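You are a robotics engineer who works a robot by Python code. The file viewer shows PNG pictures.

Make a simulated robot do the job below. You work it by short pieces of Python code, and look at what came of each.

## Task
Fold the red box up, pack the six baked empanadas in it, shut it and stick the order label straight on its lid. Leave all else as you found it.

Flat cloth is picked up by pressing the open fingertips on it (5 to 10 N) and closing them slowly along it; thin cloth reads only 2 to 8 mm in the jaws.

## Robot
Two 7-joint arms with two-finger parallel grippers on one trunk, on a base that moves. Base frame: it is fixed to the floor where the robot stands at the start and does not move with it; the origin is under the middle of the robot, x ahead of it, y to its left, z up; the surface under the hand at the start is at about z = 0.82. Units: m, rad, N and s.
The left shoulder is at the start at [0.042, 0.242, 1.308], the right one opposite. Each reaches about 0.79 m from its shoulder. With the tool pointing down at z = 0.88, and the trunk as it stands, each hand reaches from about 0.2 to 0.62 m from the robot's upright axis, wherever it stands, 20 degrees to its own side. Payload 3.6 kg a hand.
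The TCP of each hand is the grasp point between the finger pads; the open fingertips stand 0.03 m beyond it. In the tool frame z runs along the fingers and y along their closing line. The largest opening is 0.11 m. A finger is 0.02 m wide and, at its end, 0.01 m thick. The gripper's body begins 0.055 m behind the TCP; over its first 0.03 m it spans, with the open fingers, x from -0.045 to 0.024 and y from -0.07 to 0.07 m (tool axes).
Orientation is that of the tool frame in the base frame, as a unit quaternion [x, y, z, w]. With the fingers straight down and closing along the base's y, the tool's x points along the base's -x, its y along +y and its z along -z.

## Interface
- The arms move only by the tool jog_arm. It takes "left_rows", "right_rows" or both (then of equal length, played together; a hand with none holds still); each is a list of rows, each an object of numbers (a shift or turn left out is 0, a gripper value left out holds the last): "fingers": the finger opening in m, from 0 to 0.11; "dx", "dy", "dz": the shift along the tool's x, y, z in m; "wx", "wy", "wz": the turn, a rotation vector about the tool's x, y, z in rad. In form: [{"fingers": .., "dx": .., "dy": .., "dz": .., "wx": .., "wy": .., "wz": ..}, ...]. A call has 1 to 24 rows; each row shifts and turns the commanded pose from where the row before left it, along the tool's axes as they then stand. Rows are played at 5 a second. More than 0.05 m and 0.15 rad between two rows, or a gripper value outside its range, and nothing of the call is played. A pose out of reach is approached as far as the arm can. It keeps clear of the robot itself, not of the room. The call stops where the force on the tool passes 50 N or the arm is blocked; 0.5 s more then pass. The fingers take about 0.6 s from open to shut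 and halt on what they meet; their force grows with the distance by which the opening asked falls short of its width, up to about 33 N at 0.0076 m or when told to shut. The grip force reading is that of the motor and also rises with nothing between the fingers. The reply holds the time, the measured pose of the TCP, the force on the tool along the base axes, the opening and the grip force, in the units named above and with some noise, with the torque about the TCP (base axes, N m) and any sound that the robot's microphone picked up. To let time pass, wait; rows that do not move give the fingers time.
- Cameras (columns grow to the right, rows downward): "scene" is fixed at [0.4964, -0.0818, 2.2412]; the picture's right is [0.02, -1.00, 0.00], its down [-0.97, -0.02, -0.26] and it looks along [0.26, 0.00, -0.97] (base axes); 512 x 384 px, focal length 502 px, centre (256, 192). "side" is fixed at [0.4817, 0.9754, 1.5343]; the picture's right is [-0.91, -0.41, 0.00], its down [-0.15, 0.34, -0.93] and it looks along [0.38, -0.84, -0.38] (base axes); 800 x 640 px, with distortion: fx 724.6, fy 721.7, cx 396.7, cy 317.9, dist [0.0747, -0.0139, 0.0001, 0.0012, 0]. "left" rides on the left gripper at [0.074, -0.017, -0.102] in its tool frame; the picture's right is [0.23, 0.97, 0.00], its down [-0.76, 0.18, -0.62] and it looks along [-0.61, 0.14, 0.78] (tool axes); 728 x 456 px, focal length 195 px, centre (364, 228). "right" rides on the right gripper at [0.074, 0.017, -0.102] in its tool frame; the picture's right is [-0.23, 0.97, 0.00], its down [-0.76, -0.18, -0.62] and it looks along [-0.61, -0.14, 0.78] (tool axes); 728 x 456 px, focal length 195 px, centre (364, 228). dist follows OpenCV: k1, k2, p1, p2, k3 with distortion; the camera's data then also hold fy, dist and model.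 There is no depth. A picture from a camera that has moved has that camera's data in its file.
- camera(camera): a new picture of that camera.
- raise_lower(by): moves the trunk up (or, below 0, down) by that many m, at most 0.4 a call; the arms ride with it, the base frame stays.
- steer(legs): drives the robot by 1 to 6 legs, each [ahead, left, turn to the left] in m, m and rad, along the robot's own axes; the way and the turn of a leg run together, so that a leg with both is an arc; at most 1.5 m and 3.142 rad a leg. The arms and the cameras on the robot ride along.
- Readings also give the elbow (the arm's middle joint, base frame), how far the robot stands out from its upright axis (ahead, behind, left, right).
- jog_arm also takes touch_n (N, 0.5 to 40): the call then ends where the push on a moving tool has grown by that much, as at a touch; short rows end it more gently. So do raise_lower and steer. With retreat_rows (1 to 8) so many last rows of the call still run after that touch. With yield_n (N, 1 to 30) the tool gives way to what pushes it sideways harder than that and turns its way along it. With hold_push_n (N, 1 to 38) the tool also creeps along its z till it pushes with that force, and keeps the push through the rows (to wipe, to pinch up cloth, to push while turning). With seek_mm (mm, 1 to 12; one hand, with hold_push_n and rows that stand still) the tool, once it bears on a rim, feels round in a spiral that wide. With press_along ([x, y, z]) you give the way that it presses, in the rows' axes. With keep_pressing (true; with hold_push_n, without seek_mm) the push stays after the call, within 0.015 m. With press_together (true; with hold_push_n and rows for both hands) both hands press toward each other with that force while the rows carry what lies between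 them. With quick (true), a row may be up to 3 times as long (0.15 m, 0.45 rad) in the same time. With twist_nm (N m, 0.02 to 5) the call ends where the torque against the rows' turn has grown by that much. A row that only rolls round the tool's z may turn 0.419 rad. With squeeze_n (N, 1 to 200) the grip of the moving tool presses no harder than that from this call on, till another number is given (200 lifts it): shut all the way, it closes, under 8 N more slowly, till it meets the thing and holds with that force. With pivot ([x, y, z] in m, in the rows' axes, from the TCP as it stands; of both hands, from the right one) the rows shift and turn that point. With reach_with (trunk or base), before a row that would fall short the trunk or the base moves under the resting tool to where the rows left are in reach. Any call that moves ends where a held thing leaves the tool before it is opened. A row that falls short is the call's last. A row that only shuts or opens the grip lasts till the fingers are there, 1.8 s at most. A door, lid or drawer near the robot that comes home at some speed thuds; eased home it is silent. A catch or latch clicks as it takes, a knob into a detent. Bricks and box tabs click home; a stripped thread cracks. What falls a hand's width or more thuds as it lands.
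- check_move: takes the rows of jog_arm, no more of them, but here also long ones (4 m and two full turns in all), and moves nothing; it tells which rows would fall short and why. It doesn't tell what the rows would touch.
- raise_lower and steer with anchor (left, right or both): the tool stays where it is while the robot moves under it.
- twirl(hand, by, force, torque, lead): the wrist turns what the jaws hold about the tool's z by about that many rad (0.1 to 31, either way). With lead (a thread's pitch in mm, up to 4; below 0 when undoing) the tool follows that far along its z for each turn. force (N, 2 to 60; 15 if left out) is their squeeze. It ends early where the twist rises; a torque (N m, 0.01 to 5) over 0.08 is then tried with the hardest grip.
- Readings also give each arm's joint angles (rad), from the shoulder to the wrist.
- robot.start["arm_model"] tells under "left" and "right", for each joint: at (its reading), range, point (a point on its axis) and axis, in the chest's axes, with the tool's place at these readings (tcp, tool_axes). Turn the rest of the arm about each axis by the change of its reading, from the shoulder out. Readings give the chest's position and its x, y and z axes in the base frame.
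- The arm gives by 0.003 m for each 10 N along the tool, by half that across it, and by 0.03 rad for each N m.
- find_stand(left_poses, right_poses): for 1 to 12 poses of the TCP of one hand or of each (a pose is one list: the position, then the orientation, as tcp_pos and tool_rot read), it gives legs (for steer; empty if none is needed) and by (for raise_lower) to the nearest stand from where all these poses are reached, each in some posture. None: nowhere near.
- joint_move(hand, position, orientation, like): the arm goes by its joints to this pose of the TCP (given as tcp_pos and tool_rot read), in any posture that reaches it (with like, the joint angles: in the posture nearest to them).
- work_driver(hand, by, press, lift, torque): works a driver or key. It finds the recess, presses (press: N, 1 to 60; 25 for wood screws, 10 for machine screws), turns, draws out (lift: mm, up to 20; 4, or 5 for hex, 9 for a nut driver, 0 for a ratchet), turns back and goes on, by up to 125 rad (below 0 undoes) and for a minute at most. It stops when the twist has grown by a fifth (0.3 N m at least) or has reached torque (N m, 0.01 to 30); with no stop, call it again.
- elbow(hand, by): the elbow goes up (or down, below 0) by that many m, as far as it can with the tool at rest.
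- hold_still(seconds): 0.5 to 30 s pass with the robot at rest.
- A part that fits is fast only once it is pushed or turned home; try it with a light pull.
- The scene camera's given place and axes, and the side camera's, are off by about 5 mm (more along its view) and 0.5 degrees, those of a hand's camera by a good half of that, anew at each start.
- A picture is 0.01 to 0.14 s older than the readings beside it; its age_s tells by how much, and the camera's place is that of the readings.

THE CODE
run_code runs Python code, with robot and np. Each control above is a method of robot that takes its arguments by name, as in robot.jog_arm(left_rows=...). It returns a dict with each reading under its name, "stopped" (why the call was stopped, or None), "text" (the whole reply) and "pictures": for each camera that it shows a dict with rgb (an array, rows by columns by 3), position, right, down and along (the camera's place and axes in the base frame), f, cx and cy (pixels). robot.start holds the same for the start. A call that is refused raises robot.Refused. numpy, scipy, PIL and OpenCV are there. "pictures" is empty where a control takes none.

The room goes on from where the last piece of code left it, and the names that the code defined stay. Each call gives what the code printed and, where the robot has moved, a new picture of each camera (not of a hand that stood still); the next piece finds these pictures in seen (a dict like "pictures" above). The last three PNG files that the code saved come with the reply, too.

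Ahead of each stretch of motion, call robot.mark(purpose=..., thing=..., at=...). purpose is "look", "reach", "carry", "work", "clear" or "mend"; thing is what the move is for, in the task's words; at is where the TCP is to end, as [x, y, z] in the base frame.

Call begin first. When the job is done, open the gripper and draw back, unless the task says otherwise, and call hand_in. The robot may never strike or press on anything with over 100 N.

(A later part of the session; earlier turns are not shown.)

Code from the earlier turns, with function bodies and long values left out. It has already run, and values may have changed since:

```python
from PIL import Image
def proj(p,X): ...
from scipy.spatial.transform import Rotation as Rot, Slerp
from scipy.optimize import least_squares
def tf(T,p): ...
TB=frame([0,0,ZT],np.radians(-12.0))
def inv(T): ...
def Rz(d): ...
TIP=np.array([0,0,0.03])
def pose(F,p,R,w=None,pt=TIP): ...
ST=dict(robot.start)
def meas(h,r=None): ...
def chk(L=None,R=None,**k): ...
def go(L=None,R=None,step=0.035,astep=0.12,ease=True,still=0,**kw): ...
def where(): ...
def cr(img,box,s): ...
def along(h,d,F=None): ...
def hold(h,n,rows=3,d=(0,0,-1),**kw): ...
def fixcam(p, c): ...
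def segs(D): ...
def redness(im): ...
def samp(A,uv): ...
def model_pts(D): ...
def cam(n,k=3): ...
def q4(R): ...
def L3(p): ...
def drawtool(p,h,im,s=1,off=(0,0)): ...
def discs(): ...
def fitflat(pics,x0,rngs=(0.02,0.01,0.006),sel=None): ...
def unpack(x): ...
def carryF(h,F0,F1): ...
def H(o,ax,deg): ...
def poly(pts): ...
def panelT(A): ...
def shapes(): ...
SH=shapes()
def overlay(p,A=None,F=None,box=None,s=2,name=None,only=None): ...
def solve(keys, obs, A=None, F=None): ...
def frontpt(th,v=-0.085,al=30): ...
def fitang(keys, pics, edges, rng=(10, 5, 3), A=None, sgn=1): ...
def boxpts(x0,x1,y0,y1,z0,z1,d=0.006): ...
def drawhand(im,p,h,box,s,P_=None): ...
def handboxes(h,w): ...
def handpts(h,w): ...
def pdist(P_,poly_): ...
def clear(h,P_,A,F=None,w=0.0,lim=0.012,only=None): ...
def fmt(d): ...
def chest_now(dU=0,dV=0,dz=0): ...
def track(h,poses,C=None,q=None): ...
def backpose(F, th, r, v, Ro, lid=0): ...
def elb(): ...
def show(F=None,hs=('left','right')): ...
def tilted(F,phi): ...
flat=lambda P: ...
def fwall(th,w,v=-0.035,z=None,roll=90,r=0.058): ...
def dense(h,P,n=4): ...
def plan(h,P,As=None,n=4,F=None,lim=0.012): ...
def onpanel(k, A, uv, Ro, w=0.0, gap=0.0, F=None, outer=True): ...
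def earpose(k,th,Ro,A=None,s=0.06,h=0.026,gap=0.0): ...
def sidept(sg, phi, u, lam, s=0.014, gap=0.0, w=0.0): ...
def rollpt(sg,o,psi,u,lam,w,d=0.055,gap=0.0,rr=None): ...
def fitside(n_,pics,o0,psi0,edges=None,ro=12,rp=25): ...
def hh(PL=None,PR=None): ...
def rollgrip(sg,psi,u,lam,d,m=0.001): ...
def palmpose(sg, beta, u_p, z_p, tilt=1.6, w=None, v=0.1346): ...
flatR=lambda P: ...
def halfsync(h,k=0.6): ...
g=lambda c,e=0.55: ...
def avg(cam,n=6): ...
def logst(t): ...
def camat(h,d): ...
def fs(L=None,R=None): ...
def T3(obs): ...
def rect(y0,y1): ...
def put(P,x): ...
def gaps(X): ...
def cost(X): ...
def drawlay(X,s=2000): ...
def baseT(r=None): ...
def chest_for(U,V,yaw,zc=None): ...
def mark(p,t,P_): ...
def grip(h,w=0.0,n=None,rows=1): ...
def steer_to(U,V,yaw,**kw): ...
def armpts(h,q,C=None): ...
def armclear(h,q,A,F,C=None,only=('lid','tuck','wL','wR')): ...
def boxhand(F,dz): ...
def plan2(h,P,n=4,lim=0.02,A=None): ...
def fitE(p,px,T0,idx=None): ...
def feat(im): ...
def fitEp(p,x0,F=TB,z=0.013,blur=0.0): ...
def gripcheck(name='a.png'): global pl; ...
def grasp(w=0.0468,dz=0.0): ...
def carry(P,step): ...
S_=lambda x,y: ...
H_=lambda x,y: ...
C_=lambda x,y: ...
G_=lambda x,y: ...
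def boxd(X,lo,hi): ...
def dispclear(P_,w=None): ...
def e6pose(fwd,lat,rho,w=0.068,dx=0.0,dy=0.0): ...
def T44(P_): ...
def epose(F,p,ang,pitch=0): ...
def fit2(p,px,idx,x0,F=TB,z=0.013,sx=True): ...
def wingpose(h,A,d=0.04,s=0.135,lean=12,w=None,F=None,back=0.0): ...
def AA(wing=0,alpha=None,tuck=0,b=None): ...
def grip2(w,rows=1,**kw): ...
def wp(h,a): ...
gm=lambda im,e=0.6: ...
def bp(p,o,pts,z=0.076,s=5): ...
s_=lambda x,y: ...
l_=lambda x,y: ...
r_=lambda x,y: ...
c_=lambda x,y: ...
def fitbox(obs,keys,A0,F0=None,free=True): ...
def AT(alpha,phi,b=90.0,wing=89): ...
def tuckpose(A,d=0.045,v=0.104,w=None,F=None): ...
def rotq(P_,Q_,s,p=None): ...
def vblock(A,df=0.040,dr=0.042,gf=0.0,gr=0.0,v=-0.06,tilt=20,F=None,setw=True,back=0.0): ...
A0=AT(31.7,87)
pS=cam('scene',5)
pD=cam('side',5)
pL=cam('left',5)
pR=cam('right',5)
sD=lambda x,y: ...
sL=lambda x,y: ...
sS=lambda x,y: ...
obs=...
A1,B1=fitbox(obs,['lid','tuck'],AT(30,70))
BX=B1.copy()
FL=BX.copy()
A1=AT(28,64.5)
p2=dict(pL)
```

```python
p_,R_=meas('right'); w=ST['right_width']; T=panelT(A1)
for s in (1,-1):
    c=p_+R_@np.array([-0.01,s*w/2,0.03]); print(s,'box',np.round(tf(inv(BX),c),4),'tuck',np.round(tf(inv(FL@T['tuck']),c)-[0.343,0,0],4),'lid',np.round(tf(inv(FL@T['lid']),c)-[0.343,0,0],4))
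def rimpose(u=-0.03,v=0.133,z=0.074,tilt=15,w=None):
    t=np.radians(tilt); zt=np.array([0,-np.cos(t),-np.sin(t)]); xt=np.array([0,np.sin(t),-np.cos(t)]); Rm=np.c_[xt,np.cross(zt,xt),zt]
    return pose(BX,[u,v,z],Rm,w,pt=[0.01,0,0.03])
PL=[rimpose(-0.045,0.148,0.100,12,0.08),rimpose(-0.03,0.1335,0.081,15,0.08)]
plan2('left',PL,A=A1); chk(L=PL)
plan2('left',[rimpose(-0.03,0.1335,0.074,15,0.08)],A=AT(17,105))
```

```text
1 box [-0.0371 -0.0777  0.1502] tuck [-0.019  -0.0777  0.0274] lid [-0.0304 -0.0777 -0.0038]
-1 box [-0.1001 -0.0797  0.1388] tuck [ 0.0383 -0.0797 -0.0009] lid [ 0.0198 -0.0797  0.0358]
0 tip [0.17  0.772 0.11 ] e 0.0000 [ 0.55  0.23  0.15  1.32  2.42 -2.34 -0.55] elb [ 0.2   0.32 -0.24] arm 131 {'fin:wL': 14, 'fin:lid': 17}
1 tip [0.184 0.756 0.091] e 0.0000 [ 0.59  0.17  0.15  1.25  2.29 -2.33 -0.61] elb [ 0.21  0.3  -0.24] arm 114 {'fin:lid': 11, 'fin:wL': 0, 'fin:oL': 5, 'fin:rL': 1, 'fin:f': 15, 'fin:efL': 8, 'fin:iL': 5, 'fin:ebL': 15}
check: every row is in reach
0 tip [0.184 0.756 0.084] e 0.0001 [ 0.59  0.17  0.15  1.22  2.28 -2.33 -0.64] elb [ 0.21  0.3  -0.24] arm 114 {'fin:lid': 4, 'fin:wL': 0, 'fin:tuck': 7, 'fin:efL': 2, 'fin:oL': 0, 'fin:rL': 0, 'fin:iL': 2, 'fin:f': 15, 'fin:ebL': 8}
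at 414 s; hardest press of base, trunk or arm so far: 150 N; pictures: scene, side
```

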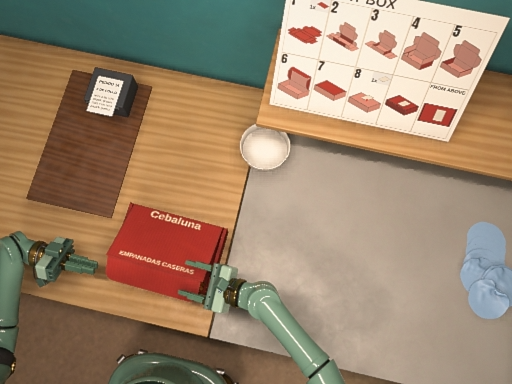

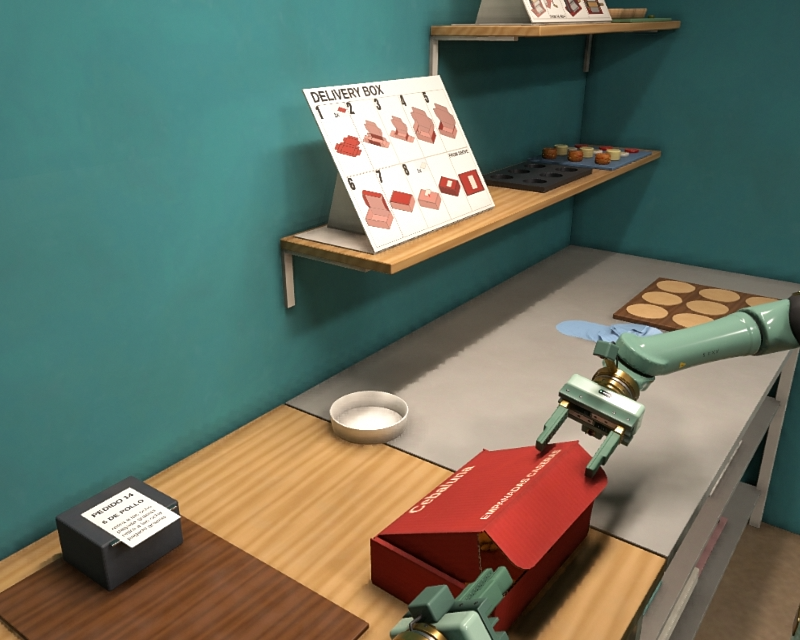

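```python
mark('reach','left rim of the red box',PL[-1])
go(L=PL,step=0.025); show(BX)
pD=cam('side');pL=cam('left');pS=cam('scene')
overlay(pD,A1,BX,(350,460,590,640),4.3,'a.png',only=['oL','iL'])
p2=dict(pL); p2['rgb']=gm(pL['rgb'],0.6)
overlay(p2,A1,BX,(220,20,540,290),3.2,'b.png',only=['oL','wL','iL'])
Image.fromarray(cr(pS['rgb'],(60,190,190,310),7)).save('c.png')
```

```text
left tip [-0.0299  0.1298  0.0903] z [ 0.   -0.97 -0.25] err [ 0.  -1.  -0.6] 0.011 F [-0.5  0.6  0.5] T [-0.05 -0.03  0.04] w 0.0793 g 0.2 q [ 0.59  0.17  0.14  1.24  2.29 -2.32 -0.62] elb [ 0.22  0.3  -0.24]
right tip [-0.0699 -0.075   0.1538] z [ 0.04  0.94 -0.34] err [-0.1  1.5  1.1] 0.005 F [-1.1  0.1  1.4] T [0.05 0.03 0.01] w 0.0641 g 0.3 q [ 1.08  0.92 -1.31  1.85  2.48 -0.7   1.84] elb [ 0.21 -0.47 -0.1 ]
t 415.8 stopped None []
at 416 s; hardest press of base, trunk or arm so far: 150 N; pictures: scene, left, side, a.png, b.png, c.png
```

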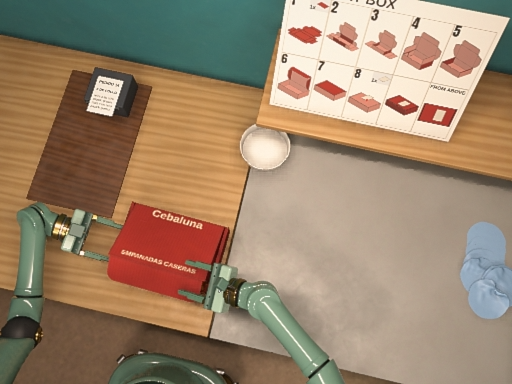

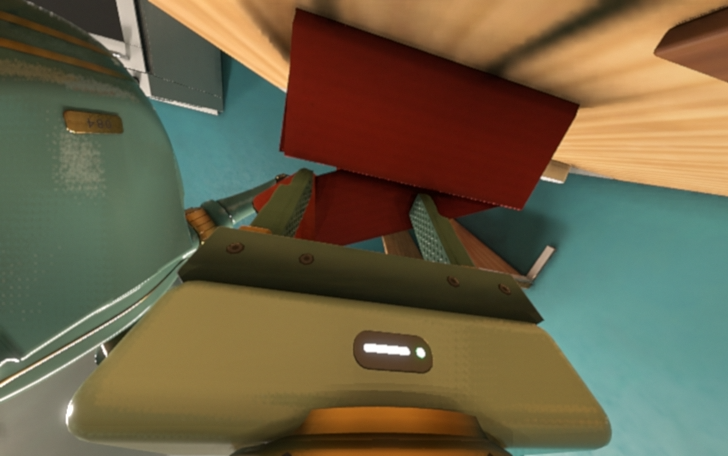

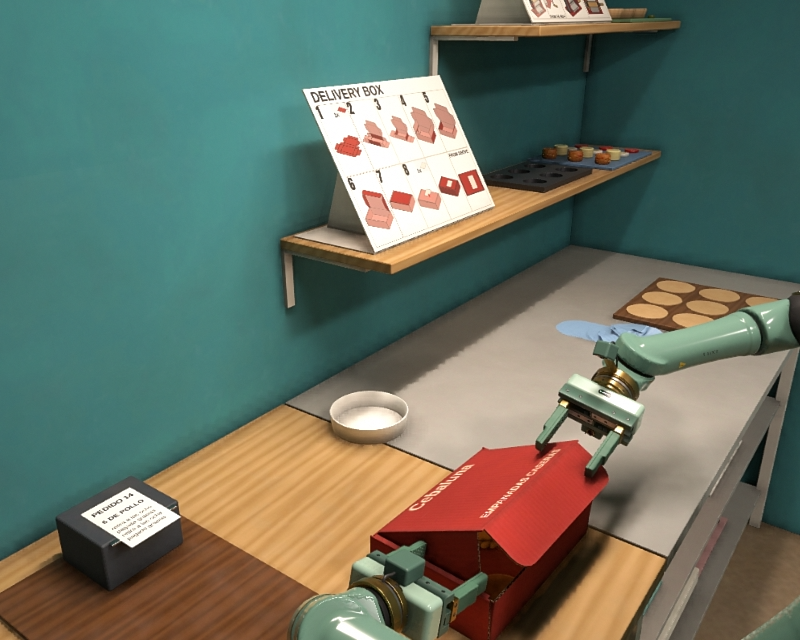

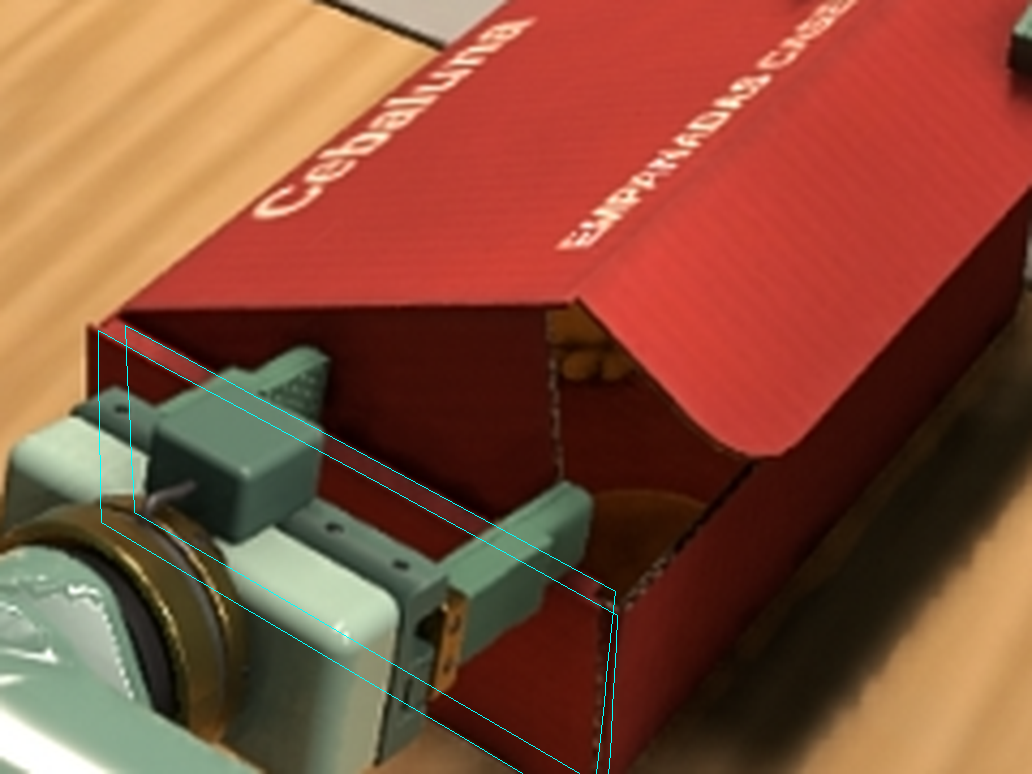

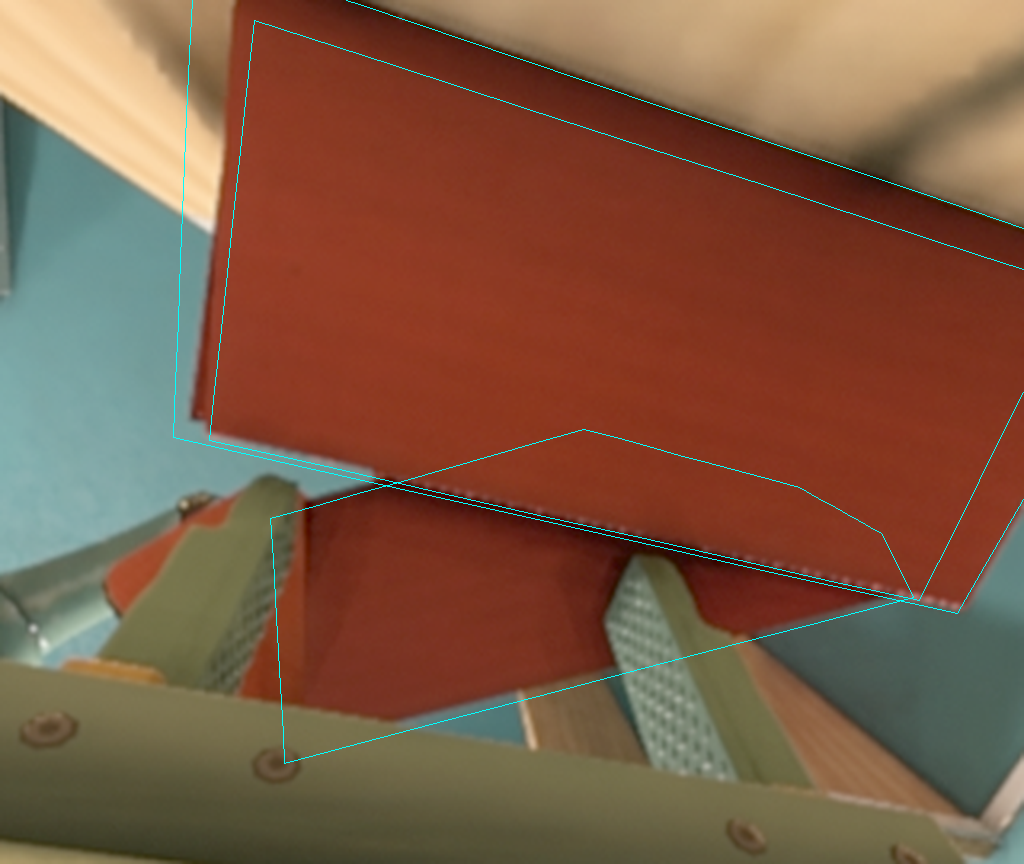

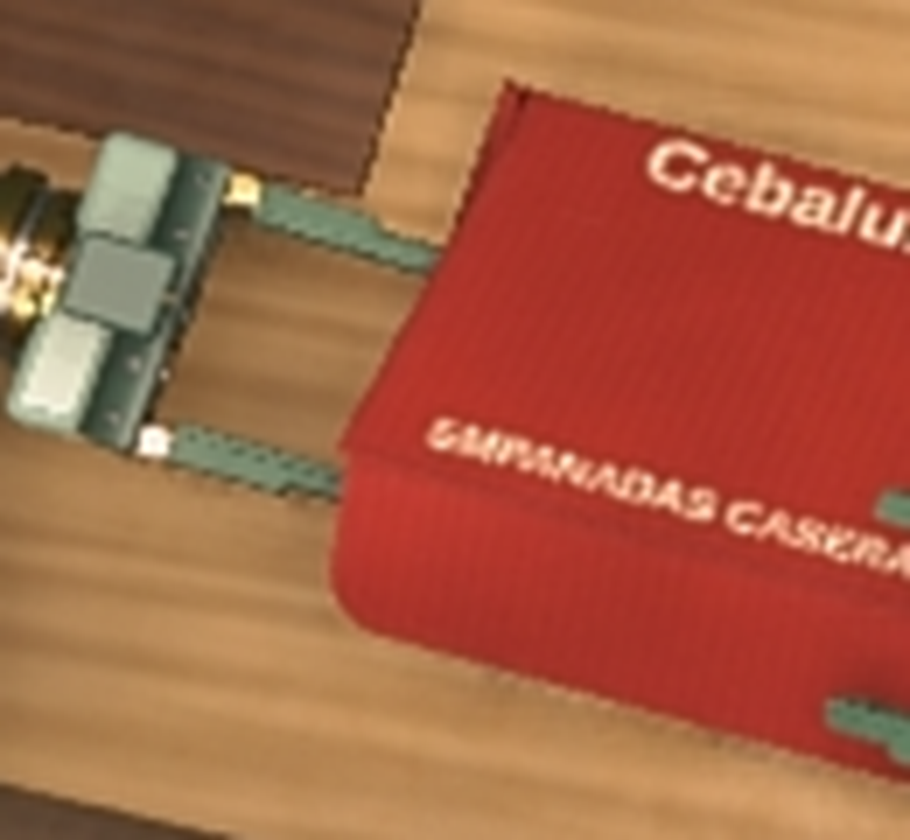

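```python
sD=lambda x,y:(350+x/4.3,460+y/4.3); sL=lambda x,y:(220+x/3.2,20+y/3.2); sS=lambda x,y:(60+x/7,190+y/7)
obs=[(pD,'oL',[0.093,0.2115,0],sD(88,326)),(pD,'oL',[-0.093,0.2115,0],sD(600,603)),(pD,'lid',[0.343,0.127,0],sD(571,302)),(pD,'tuck',[0.4105,0.108,0],sD(783,455)),(pD,'oR',[0.093,-0.2115,0],(484,447.5)),(pD,'lid',[0.343,-0.127,0],(578,440)),
(pL,'oL',[-0.093,0.2115,0],sL(200,419)),(pL,'oL',[0.093,0.2115,0],sL(963,606)),(pL,'oL',[-0.093,0.1375,0],(297,8)),(pL,'oL',[0.093,0.1375,0],(579,104)),
(pS,'oL',[0.093,0.2115,0],sS(505,78)),(pS,'lid',[0.343,0.127,0],sS(338,447))]
A2,B2=fitbox(obs,['lid','tuck'],A1)
# hand camera alone: free 6-dof of the left wall
o4=[o for o in obs if o[0] is pL]
def res(x):
    F=BX@T44(Rot.from_rotvec(x[3:]).as_matrix(),x[:3]) if False else None
    M=np.eye(4); M[:3,:3]=Rot.from_rotvec(x[3:]).as_matrix(); M[:3,3]=x[:3]; C=np.eye(4); C[:3,3]=[0,0.1375,0.074]; F=BX@C@M@inv(C); T=panelT(A1)
    return np.concatenate([proj(p,tf(F@T[k],c))-np.array(px) for p,k,c,px in o4])
s=least_squares(res,np.zeros(6)); print(np.round(s.x,4),np.round(s.fun,1))
Image.fromarray(cr(gm(pL['rgb'],0.6),(260,0,600,240),3)).save('a.png')
```

```text
box [ 3.86 -4.21 -0.2 ] {'lid': 63.5, 'tuck': 57.5} alpha 26.5
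[[0.8, -1.4], [1.7, 0.5], [-1.6, -1.3], [2.1, 2.0], [1.0, -2.9], [0.6, -0.7], [-0.8, 5.3], [1.1, 2.7], [-5.6, 0.2], [4.7, 3.3], [1.2, -0.2], [1.9, -0.2]]
[ 0.0037 -0.0077 -0.0031 -0.0436 -0.0131  0.0218] [ 1.  -0.6  0.6 -0.3 -1.1  0.  -0.2  0.8]
at 416 s; hardest press of base, trunk or arm so far: 150 N; pictures: a.png
```

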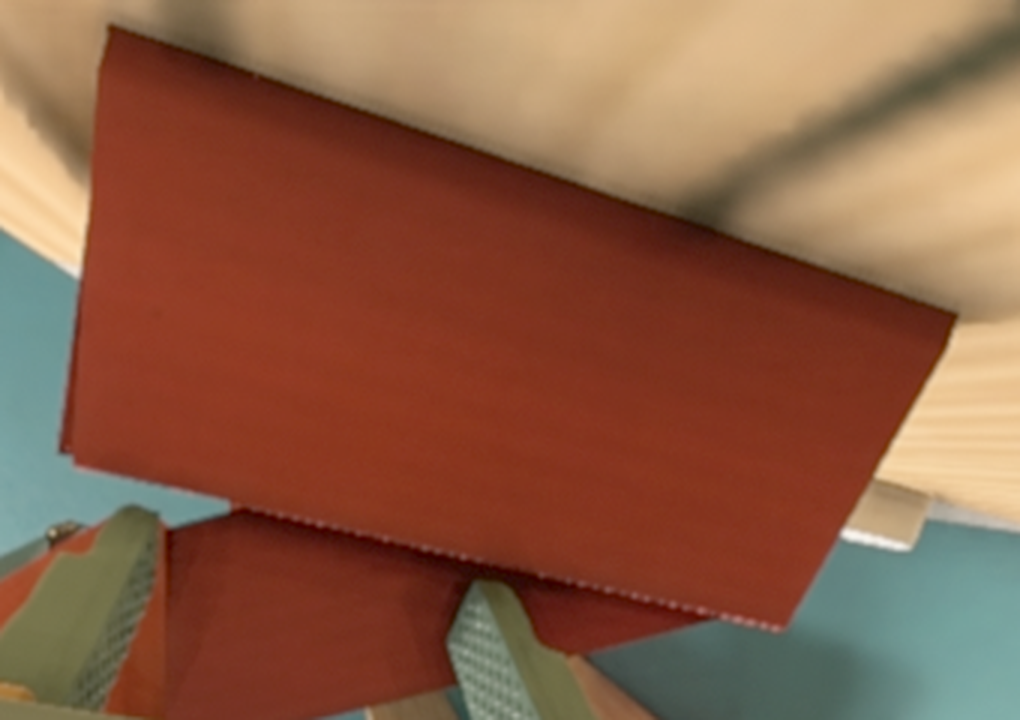

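```python
BX=B2.copy(); FL=BX.copy(); FL[2,3]-=0.0012; A1=AT(26.5,57.5)
P1=rimpose(-0.031,0.1335,0.0775,15)
mark('work','hold the red box down by its left rim',rimpose(-0.031,0.1335,0.074,15))
go(L=[P1],step=0.01)
hold('left',12,rows=4,keep_pressing=True); show(BX)
pD=cam('side');pL=cam('left');pS=cam('scene')
overlay(pD,A1,BX,(350,460,590,640),4.3,'a.png',only=['oL','iL','tuck'])
Image.fromarray(cr(gm(pL['rgb'],0.6),(260,0,600,240),3)).save('b.png')
```

```text
left tip [-0.0304  0.1301  0.0855] z [ 0.01 -0.97 -0.24] err [0. 0. 0.] 0.0 F [-3.2  1.9 12.3] T [-0.33  0.06 -0.01] w 0.0795 g 0.8 q [ 0.6   0.16  0.15  1.19  2.27 -2.31 -0.66] elb [ 0.22  0.29 -0.23]
right tip [-0.0748 -0.0713  0.1543] z [ 0.03  0.94 -0.34] err [-1.2  1.2  1.6] 0.004 F [-0.9  0.8  1.2] T [0.03 0.05 0.02] w 0.064 g 0.4 q [ 1.08  0.92 -1.31  1.85  2.48 -0.7   1.84] elb [ 0.21 -0.47 -0.09]
t 417.2 stopped None []
at 417 s; hardest press of base, trunk or arm so far: 150 N; pictures: scene, left, side, a.png, b.png
```

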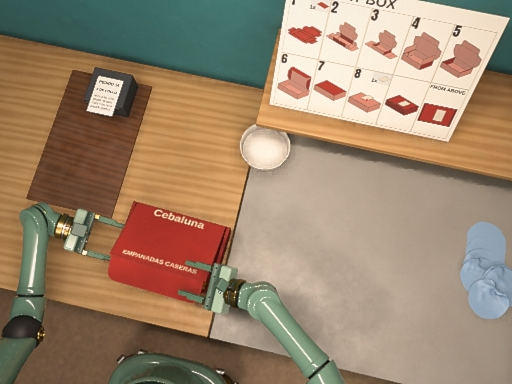

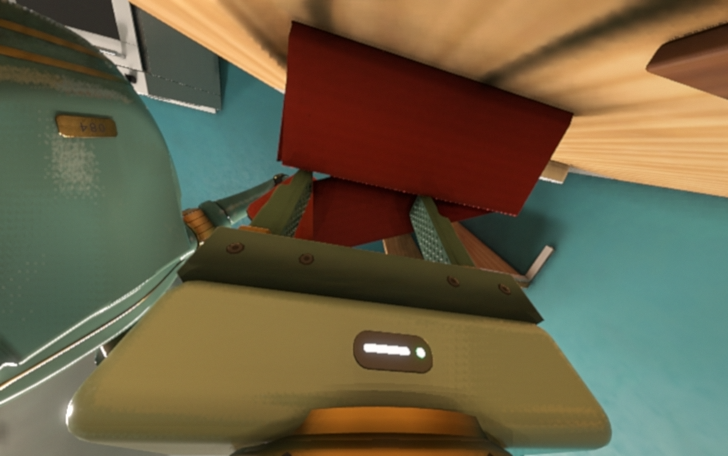

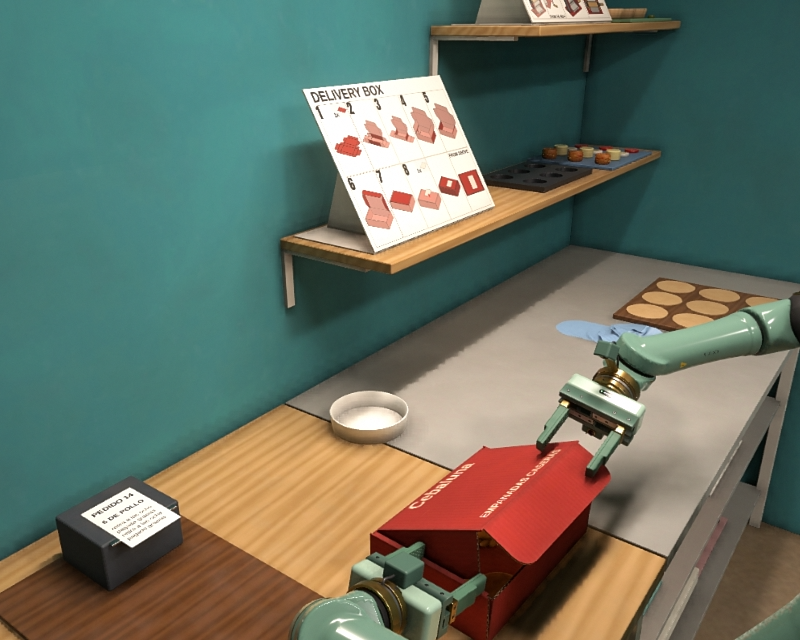

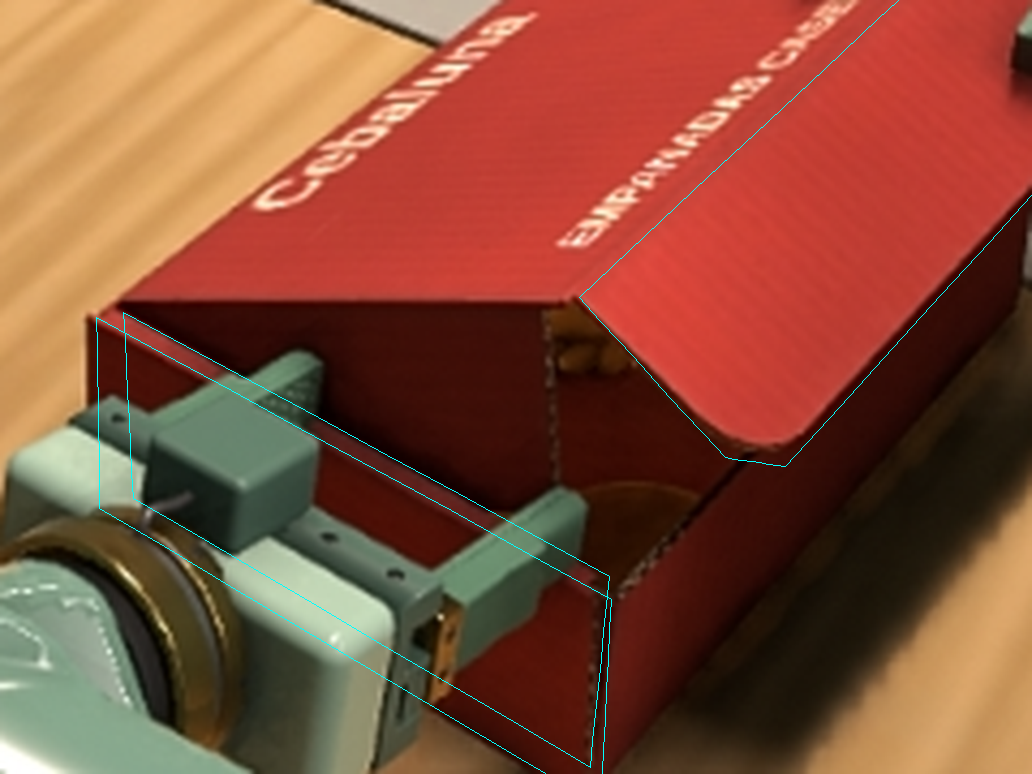

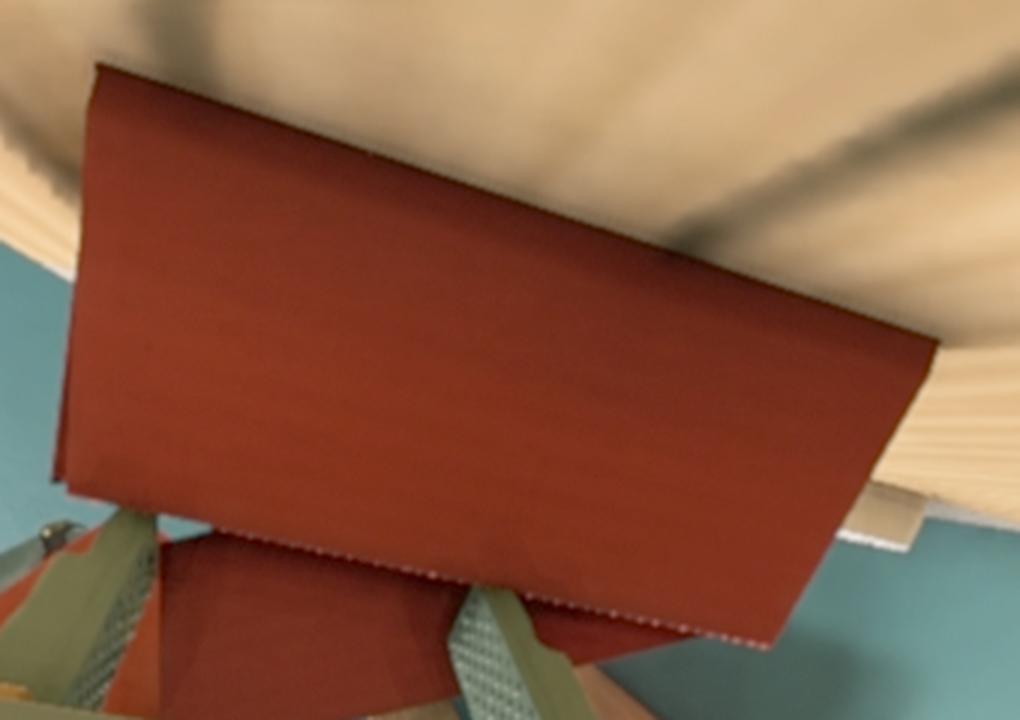

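```python
pR=cam('right',5);pD=cam('side',5);pS=cam('scene',5)
overlay(pD,A1,BX,(350,400,650,640),3.5,'a.png',only=['lid','tuck','f','oL','b'])
overlay(pS,A1,BX,(90,185,250,320),6,'b.png',only=['lid','tuck','oL','oR','b'])
overlay(pR,A1,BX,(270,40,560,290),3.5,'c.png',only=['lid','tuck'])
```

```text
at 417 s; hardest press of base, trunk or arm so far: 150 N; pictures: a.png, b.png, c.png
```

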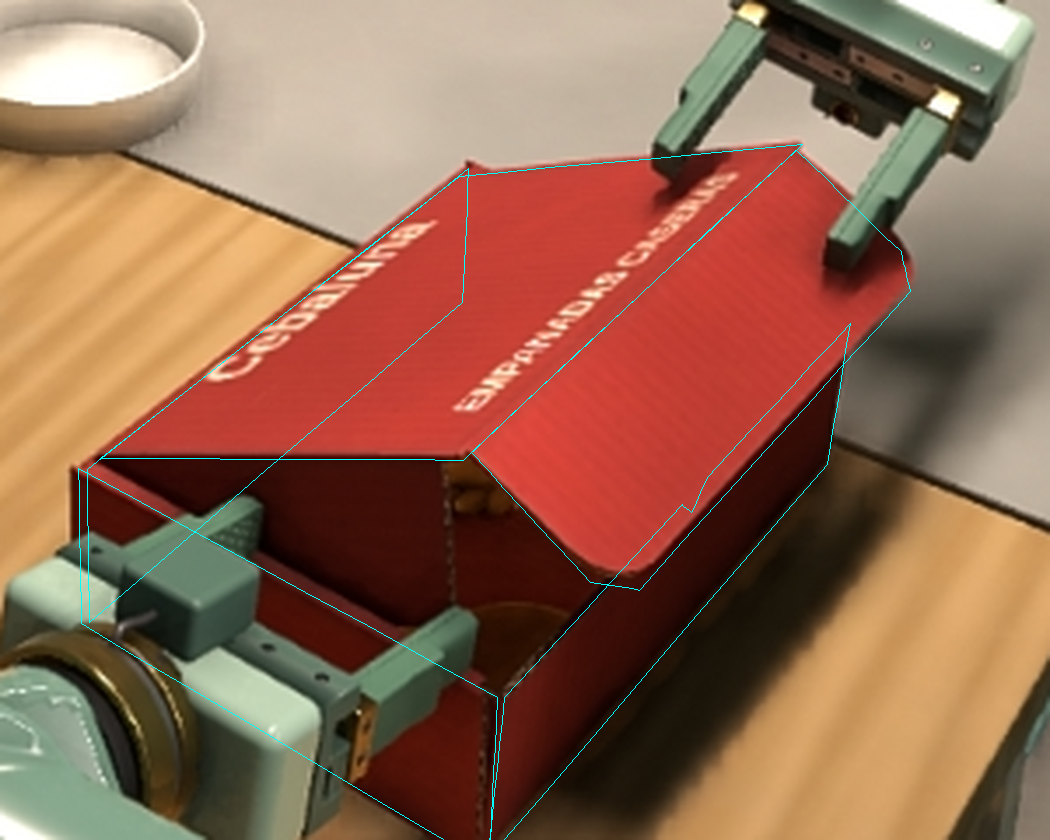

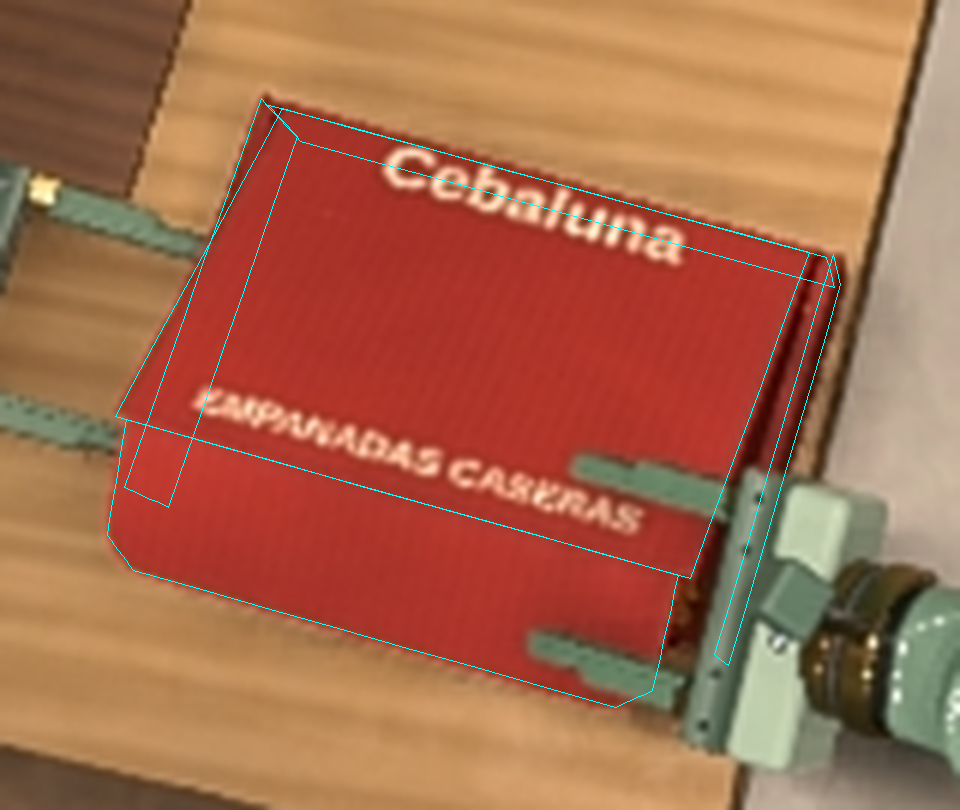

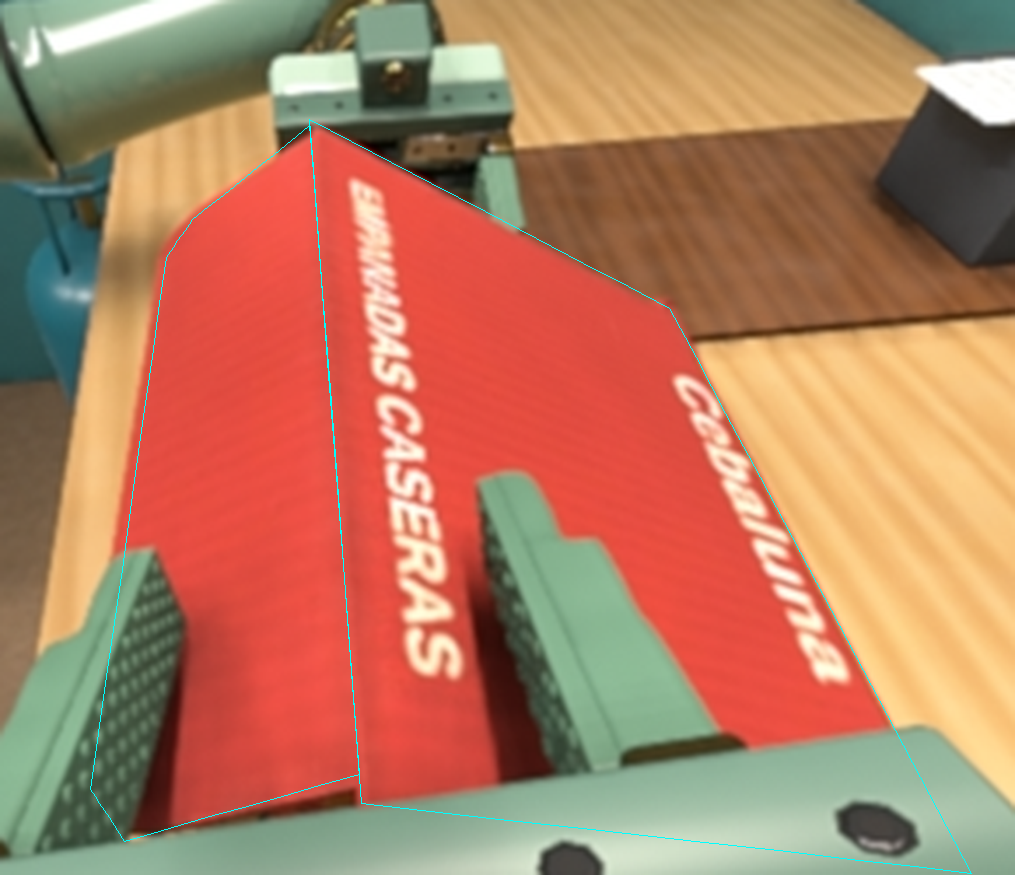

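```python
p_,R_=meas('right'); w=ST['right_width']; T=panelT(AT(26.5,56))
for s in (1,-1):
    c=p_+R_@np.array([-0.01,s*w/2,0.03]); print(s,'box',np.round(tf(inv(BX),c),4),'tuck',np.round(tf(inv(FL@T['tuck']),c)-[0.343,0,0],4),'lid',np.round(tf(inv(FL@T['lid']),c)-[0.343,0,0],4))
from scipy.optimize import brentq
def vb(a,ph,df=0.040,gr=0.001,gf=0.0,w=0.064,v=-0.075):
    A=AT(a,ph); dr=brentq(lambda d:vblock(A,df=df,dr=d,gf=gf,gr=gr,v=v,F=FL)[2]-w,0.005,0.15)
    P_=vblock(A,df=df,dr=dr,gf=gf,gr=gr,v=v,F=FL,setw=False); return P_,dr,A
S=[(27,75),(27,90),(26,101),(24.5,107)]; S2=[(21,107),(17.5,105)]
PR=[vb(*s)[0] for s in S]; PR2=[vb(*s)[0] for s in S2]
for s in S+S2:
    P_,dr,A=vb(*s); print(s,round(dr,4),np.round(tf(inv(BX),P_[0]+P_[1]@TIP),4),np.round(inv(BX)[:3,:3]@P_[1][:,1],2),{k:round(d*1000,1) for k,d in clear('right',P_,A,FL,w=0.064,lim=0.015).items()})
plan('right',[(p[0],p[1],0.064) for p in PR+PR2],[AT(*s) for s in S+S2])
```

```text
1 box [-0.0415 -0.0736  0.1508] tuck [-0.0223 -0.0736  0.0196] lid [-0.0264 -0.0736 -0.0062]
-1 box [-0.1045 -0.0758  0.1393] tuck [ 0.0382 -0.0758 -0.0014] lid [ 0.0248 -0.0758  0.0321]
(27, 75) 0.0355 [-0.0685 -0.0716  0.1447] [0.97 0.   0.24] {'fin:lid': np.float64(1.0), 'fin:tuck': np.float64(0.0)}
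(27, 90) 0.0439 [-0.061  -0.0716  0.1394] [0.96 0.   0.28] {'fin:lid': np.float64(1.0), 'fin:tuck': np.float64(0.0)}
(26, 101) 0.0517 [-0.0551 -0.0716  0.1335] [0.96 0.   0.29] {'fin:lid': np.float64(1.0), 'fin:tuck': np.float64(0.0)}
(24.5, 107) 0.0565 [-0.0522 -0.0716  0.1281] [ 0.95 -0.    0.3 ] {'fin:lid': np.float64(1.0), 'fin:tuck': np.float64(0.0)}
(21, 107) 0.0565 [-0.0552 -0.0716  0.1193] [0.93 0.   0.36] {'fin:lid': np.float64(1.0), 'fin:tuck': np.float64(0.0)}
(17.5, 105) 0.0549 [-0.0592 -0.0716  0.1106] [ 0.91 -0.    0.42] {'fin:f': np.float64(10.1), 'fin:lid': np.float64(1.0), 'fin:tuck': np.float64(0.0)}
0 tip [-0.068 -0.072  0.145] e 0.0001 [ 1.04  0.92 -1.3   1.85  2.44 -0.64  1.78] elb [ 0.21 -0.47 -0.1 ] {'fin:lid': 0, 'fin:tuck': 0}
1 tip [-0.061 -0.072  0.139] e 0.0001 [ 1.02  0.9  -1.28  1.82  2.43 -0.64  1.72] elb [ 0.21 -0.47 -0.11] {'fin:lid': 0, 'fin:tuck': 0}
2 tip [-0.055 -0.072  0.133] e 0.0000 [ 1.01  0.88 -1.27  1.79  2.44 -0.65  1.69] elb [ 0.21 -0.46 -0.11] {'fin:lid': 0, 'fin:tuck': 0}
3 tip [-0.052 -0.072  0.128] e 0.0000 [ 0.99  0.87 -1.26  1.77  2.45 -0.66  1.67] elb [ 0.21 -0.46 -0.11] {'fin:lid': 0, 'fin:tuck': 0}
4 tip [-0.055 -0.072  0.119] e 0.0001 [ 0.95  0.87 -1.24  1.77  2.42 -0.63  1.59] elb [ 0.21 -0.46 -0.12] {'fin:lid': 0, 'fin:tuck': 0}
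5 tip [-0.059 -0.072  0.111] e 0.0001 [ 0.89  0.87 -1.21  1.78  2.4  -0.6   1.5 ] elb [ 0.2  -0.46 -0.13] {'fin:f': 9, 'fin:lid': 0, 'fin:tuck': 0}
at 417 s; hardest press of base, trunk or arm so far: 150 N; pictures: none, as the robot has not moved
```

```python
PR=[vb(*s,df=0.039)[0] for s in S]
mark('work','tuck the flap of the red box',PR[-1])
go(R=PR,step=0.008); show(BX)
A3=AT(24.5,107)
pR=cam('right');pD=cam('side');pS=cam('scene')
overlay(pD,A3,BX,(380,420,640,640),4,'a.png',only=['lid','tuck','f'])
overlay(pR,A3,BX,(270,40,560,290),3.5,'b.png',only=['lid','tuck','f'])
```

```text
left tip [-0.0287  0.1295  0.0834] z [ 0.01 -0.97 -0.24] err [ 1.6 -0.6 -2. ] 0.005 F [-0.3  0.8 11.3] T [-0.3   0.05  0.05] w 0.0794 g 0.0 q [ 0.6   0.16  0.15  1.19  2.26 -2.31 -0.66] elb [ 0.22  0.29 -0.23]
right tip [-0.0555 -0.0722  0.1307] z [ 0.09  0.94 -0.32] err [-3.6 -0.7  2. ] 0.012 F [-5.3 -0.8  2.9] T [0.06 0.21 0.13] w 0.0646 g 2.3 q [ 1.    0.87 -1.26  1.77  2.46 -0.68  1.69] elb [ 0.21 -0.46 -0.11]
t 418.7 stopped None []
at 419 s; hardest press of base, trunk or arm so far: 150 N; pictures: scene, right, side, a.png, b.png
```

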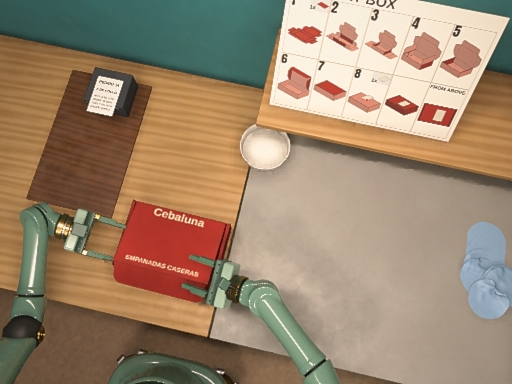

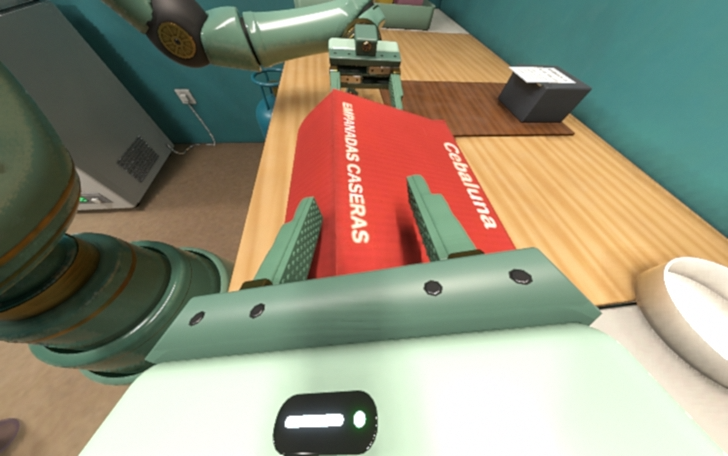

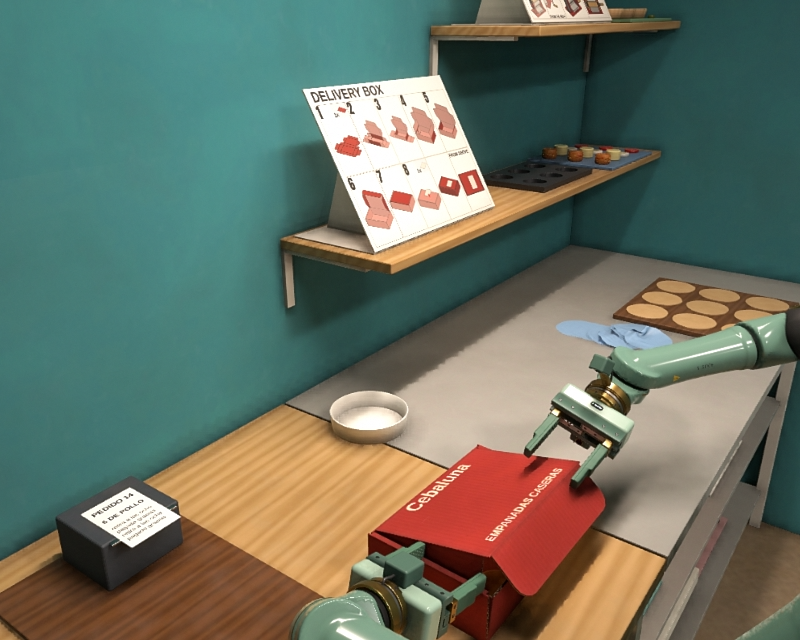

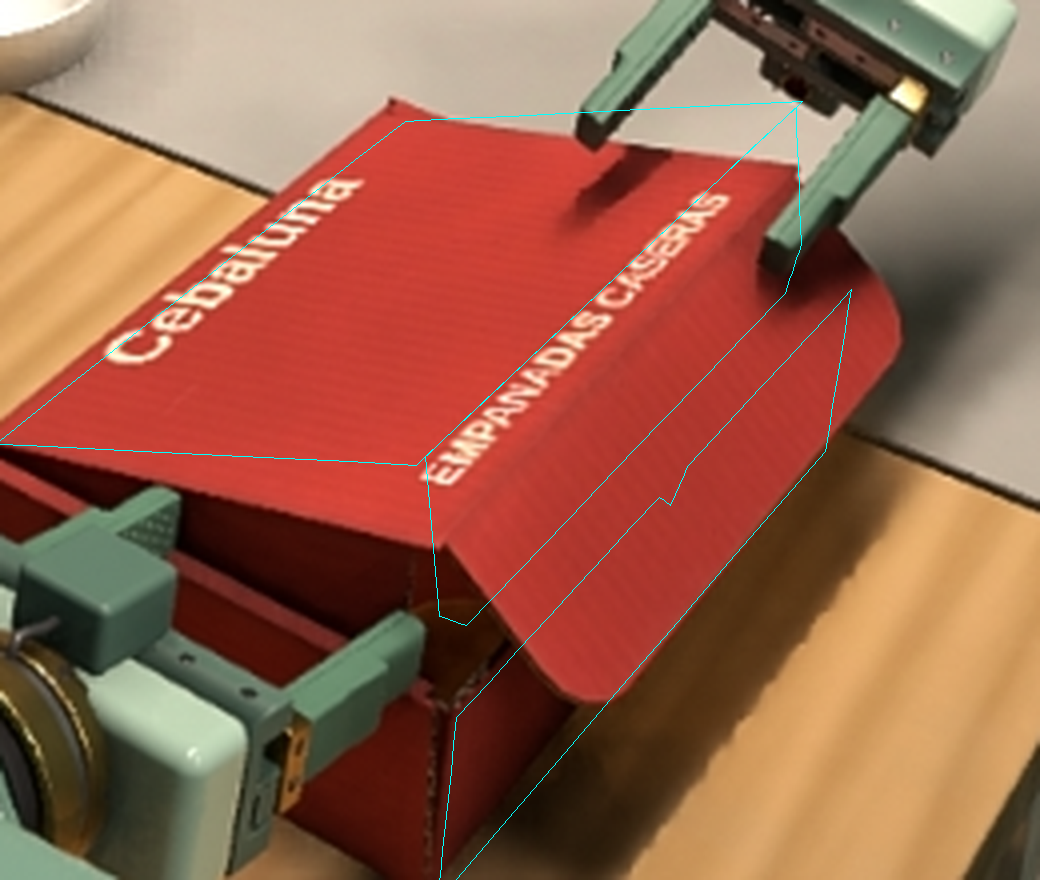

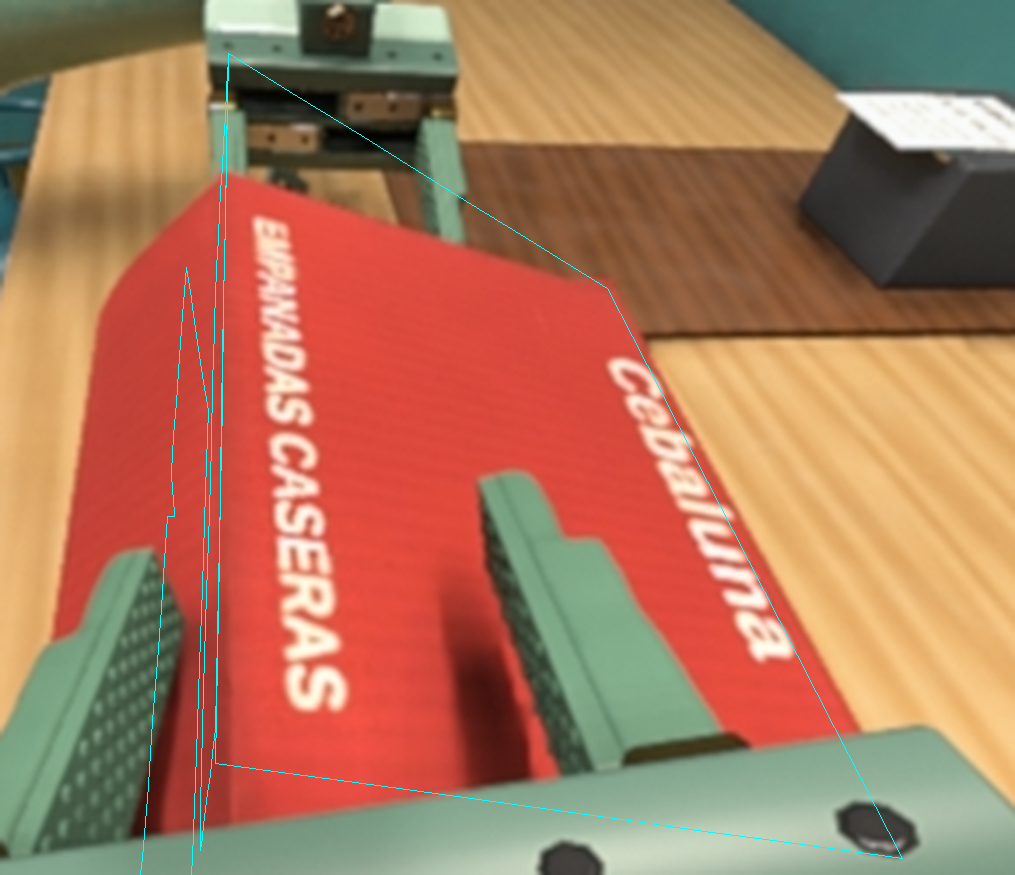

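```python
sD=lambda x,y:(380+x/4,420+y/4); sR=lambda x,y:(270+x/3.5,40+y/3.5)
pS=cam('scene',5)
obs=[(pD,'oR',[0.093,-0.2115,0],sD(392,99)),(pD,'lid',[0.343,0.127,0],sD(440,548)),(pD,'lid',[0.343,-0.127,0],sD(798,165)),(pD,'tuck',[0.4105,0.108,0],sD(618,700)),(pD,'oL',[-0.093,0.2115,0],sD(436,706)),(pD,'oL',[0.093,0.2115,0],(368.5,532.5)),
(pR,'lid',[0.343,0.127,0],sR(228,170)),(pR,'tuck',[0.4105,0.108,0],sR(100,312)),(pR,'lid',[0.164,0.127,0],sR(608,290)),
(pS,'oL',[0.093,0.2115,0],(134,200.5)),(pS,'oR',[0.093,-0.2115,0],(230.5,225))]
A4,B4=fitbox(obs,['lid','tuck'],AT(15,62))
overlay(pD,A4,B4,(350,420,640,640),3.6,'a.png',only=['lid','tuck','f','oL','b'])
overlay(pS,A4,B4,(90,185,250,320),6,'b.png',only=['lid','tuck','oL','oR','b'])
overlay(pR,A4,B4,(270,40,560,290),3.5,'c.png',only=['lid','tuck'])
```

```text
box [ 8.22 -3.37  1.27] {'lid': 76.5, 'tuck': 55.9} alpha 13.5
[[1.8, -2.8], [-1.1, -0.9], [0.6, 0.2], [-0.4, 4.0], [0.8, -0.8], [0.4, 0.3], [-4.2, -3.2], [-2.7, 0.8], [8.4, -3.4], [-1.1, -2.9], [2.3, -3.5]]
at 419 s; hardest press of base, trunk or arm so far: 150 N; pictures: a.png, b.png, c.png
```

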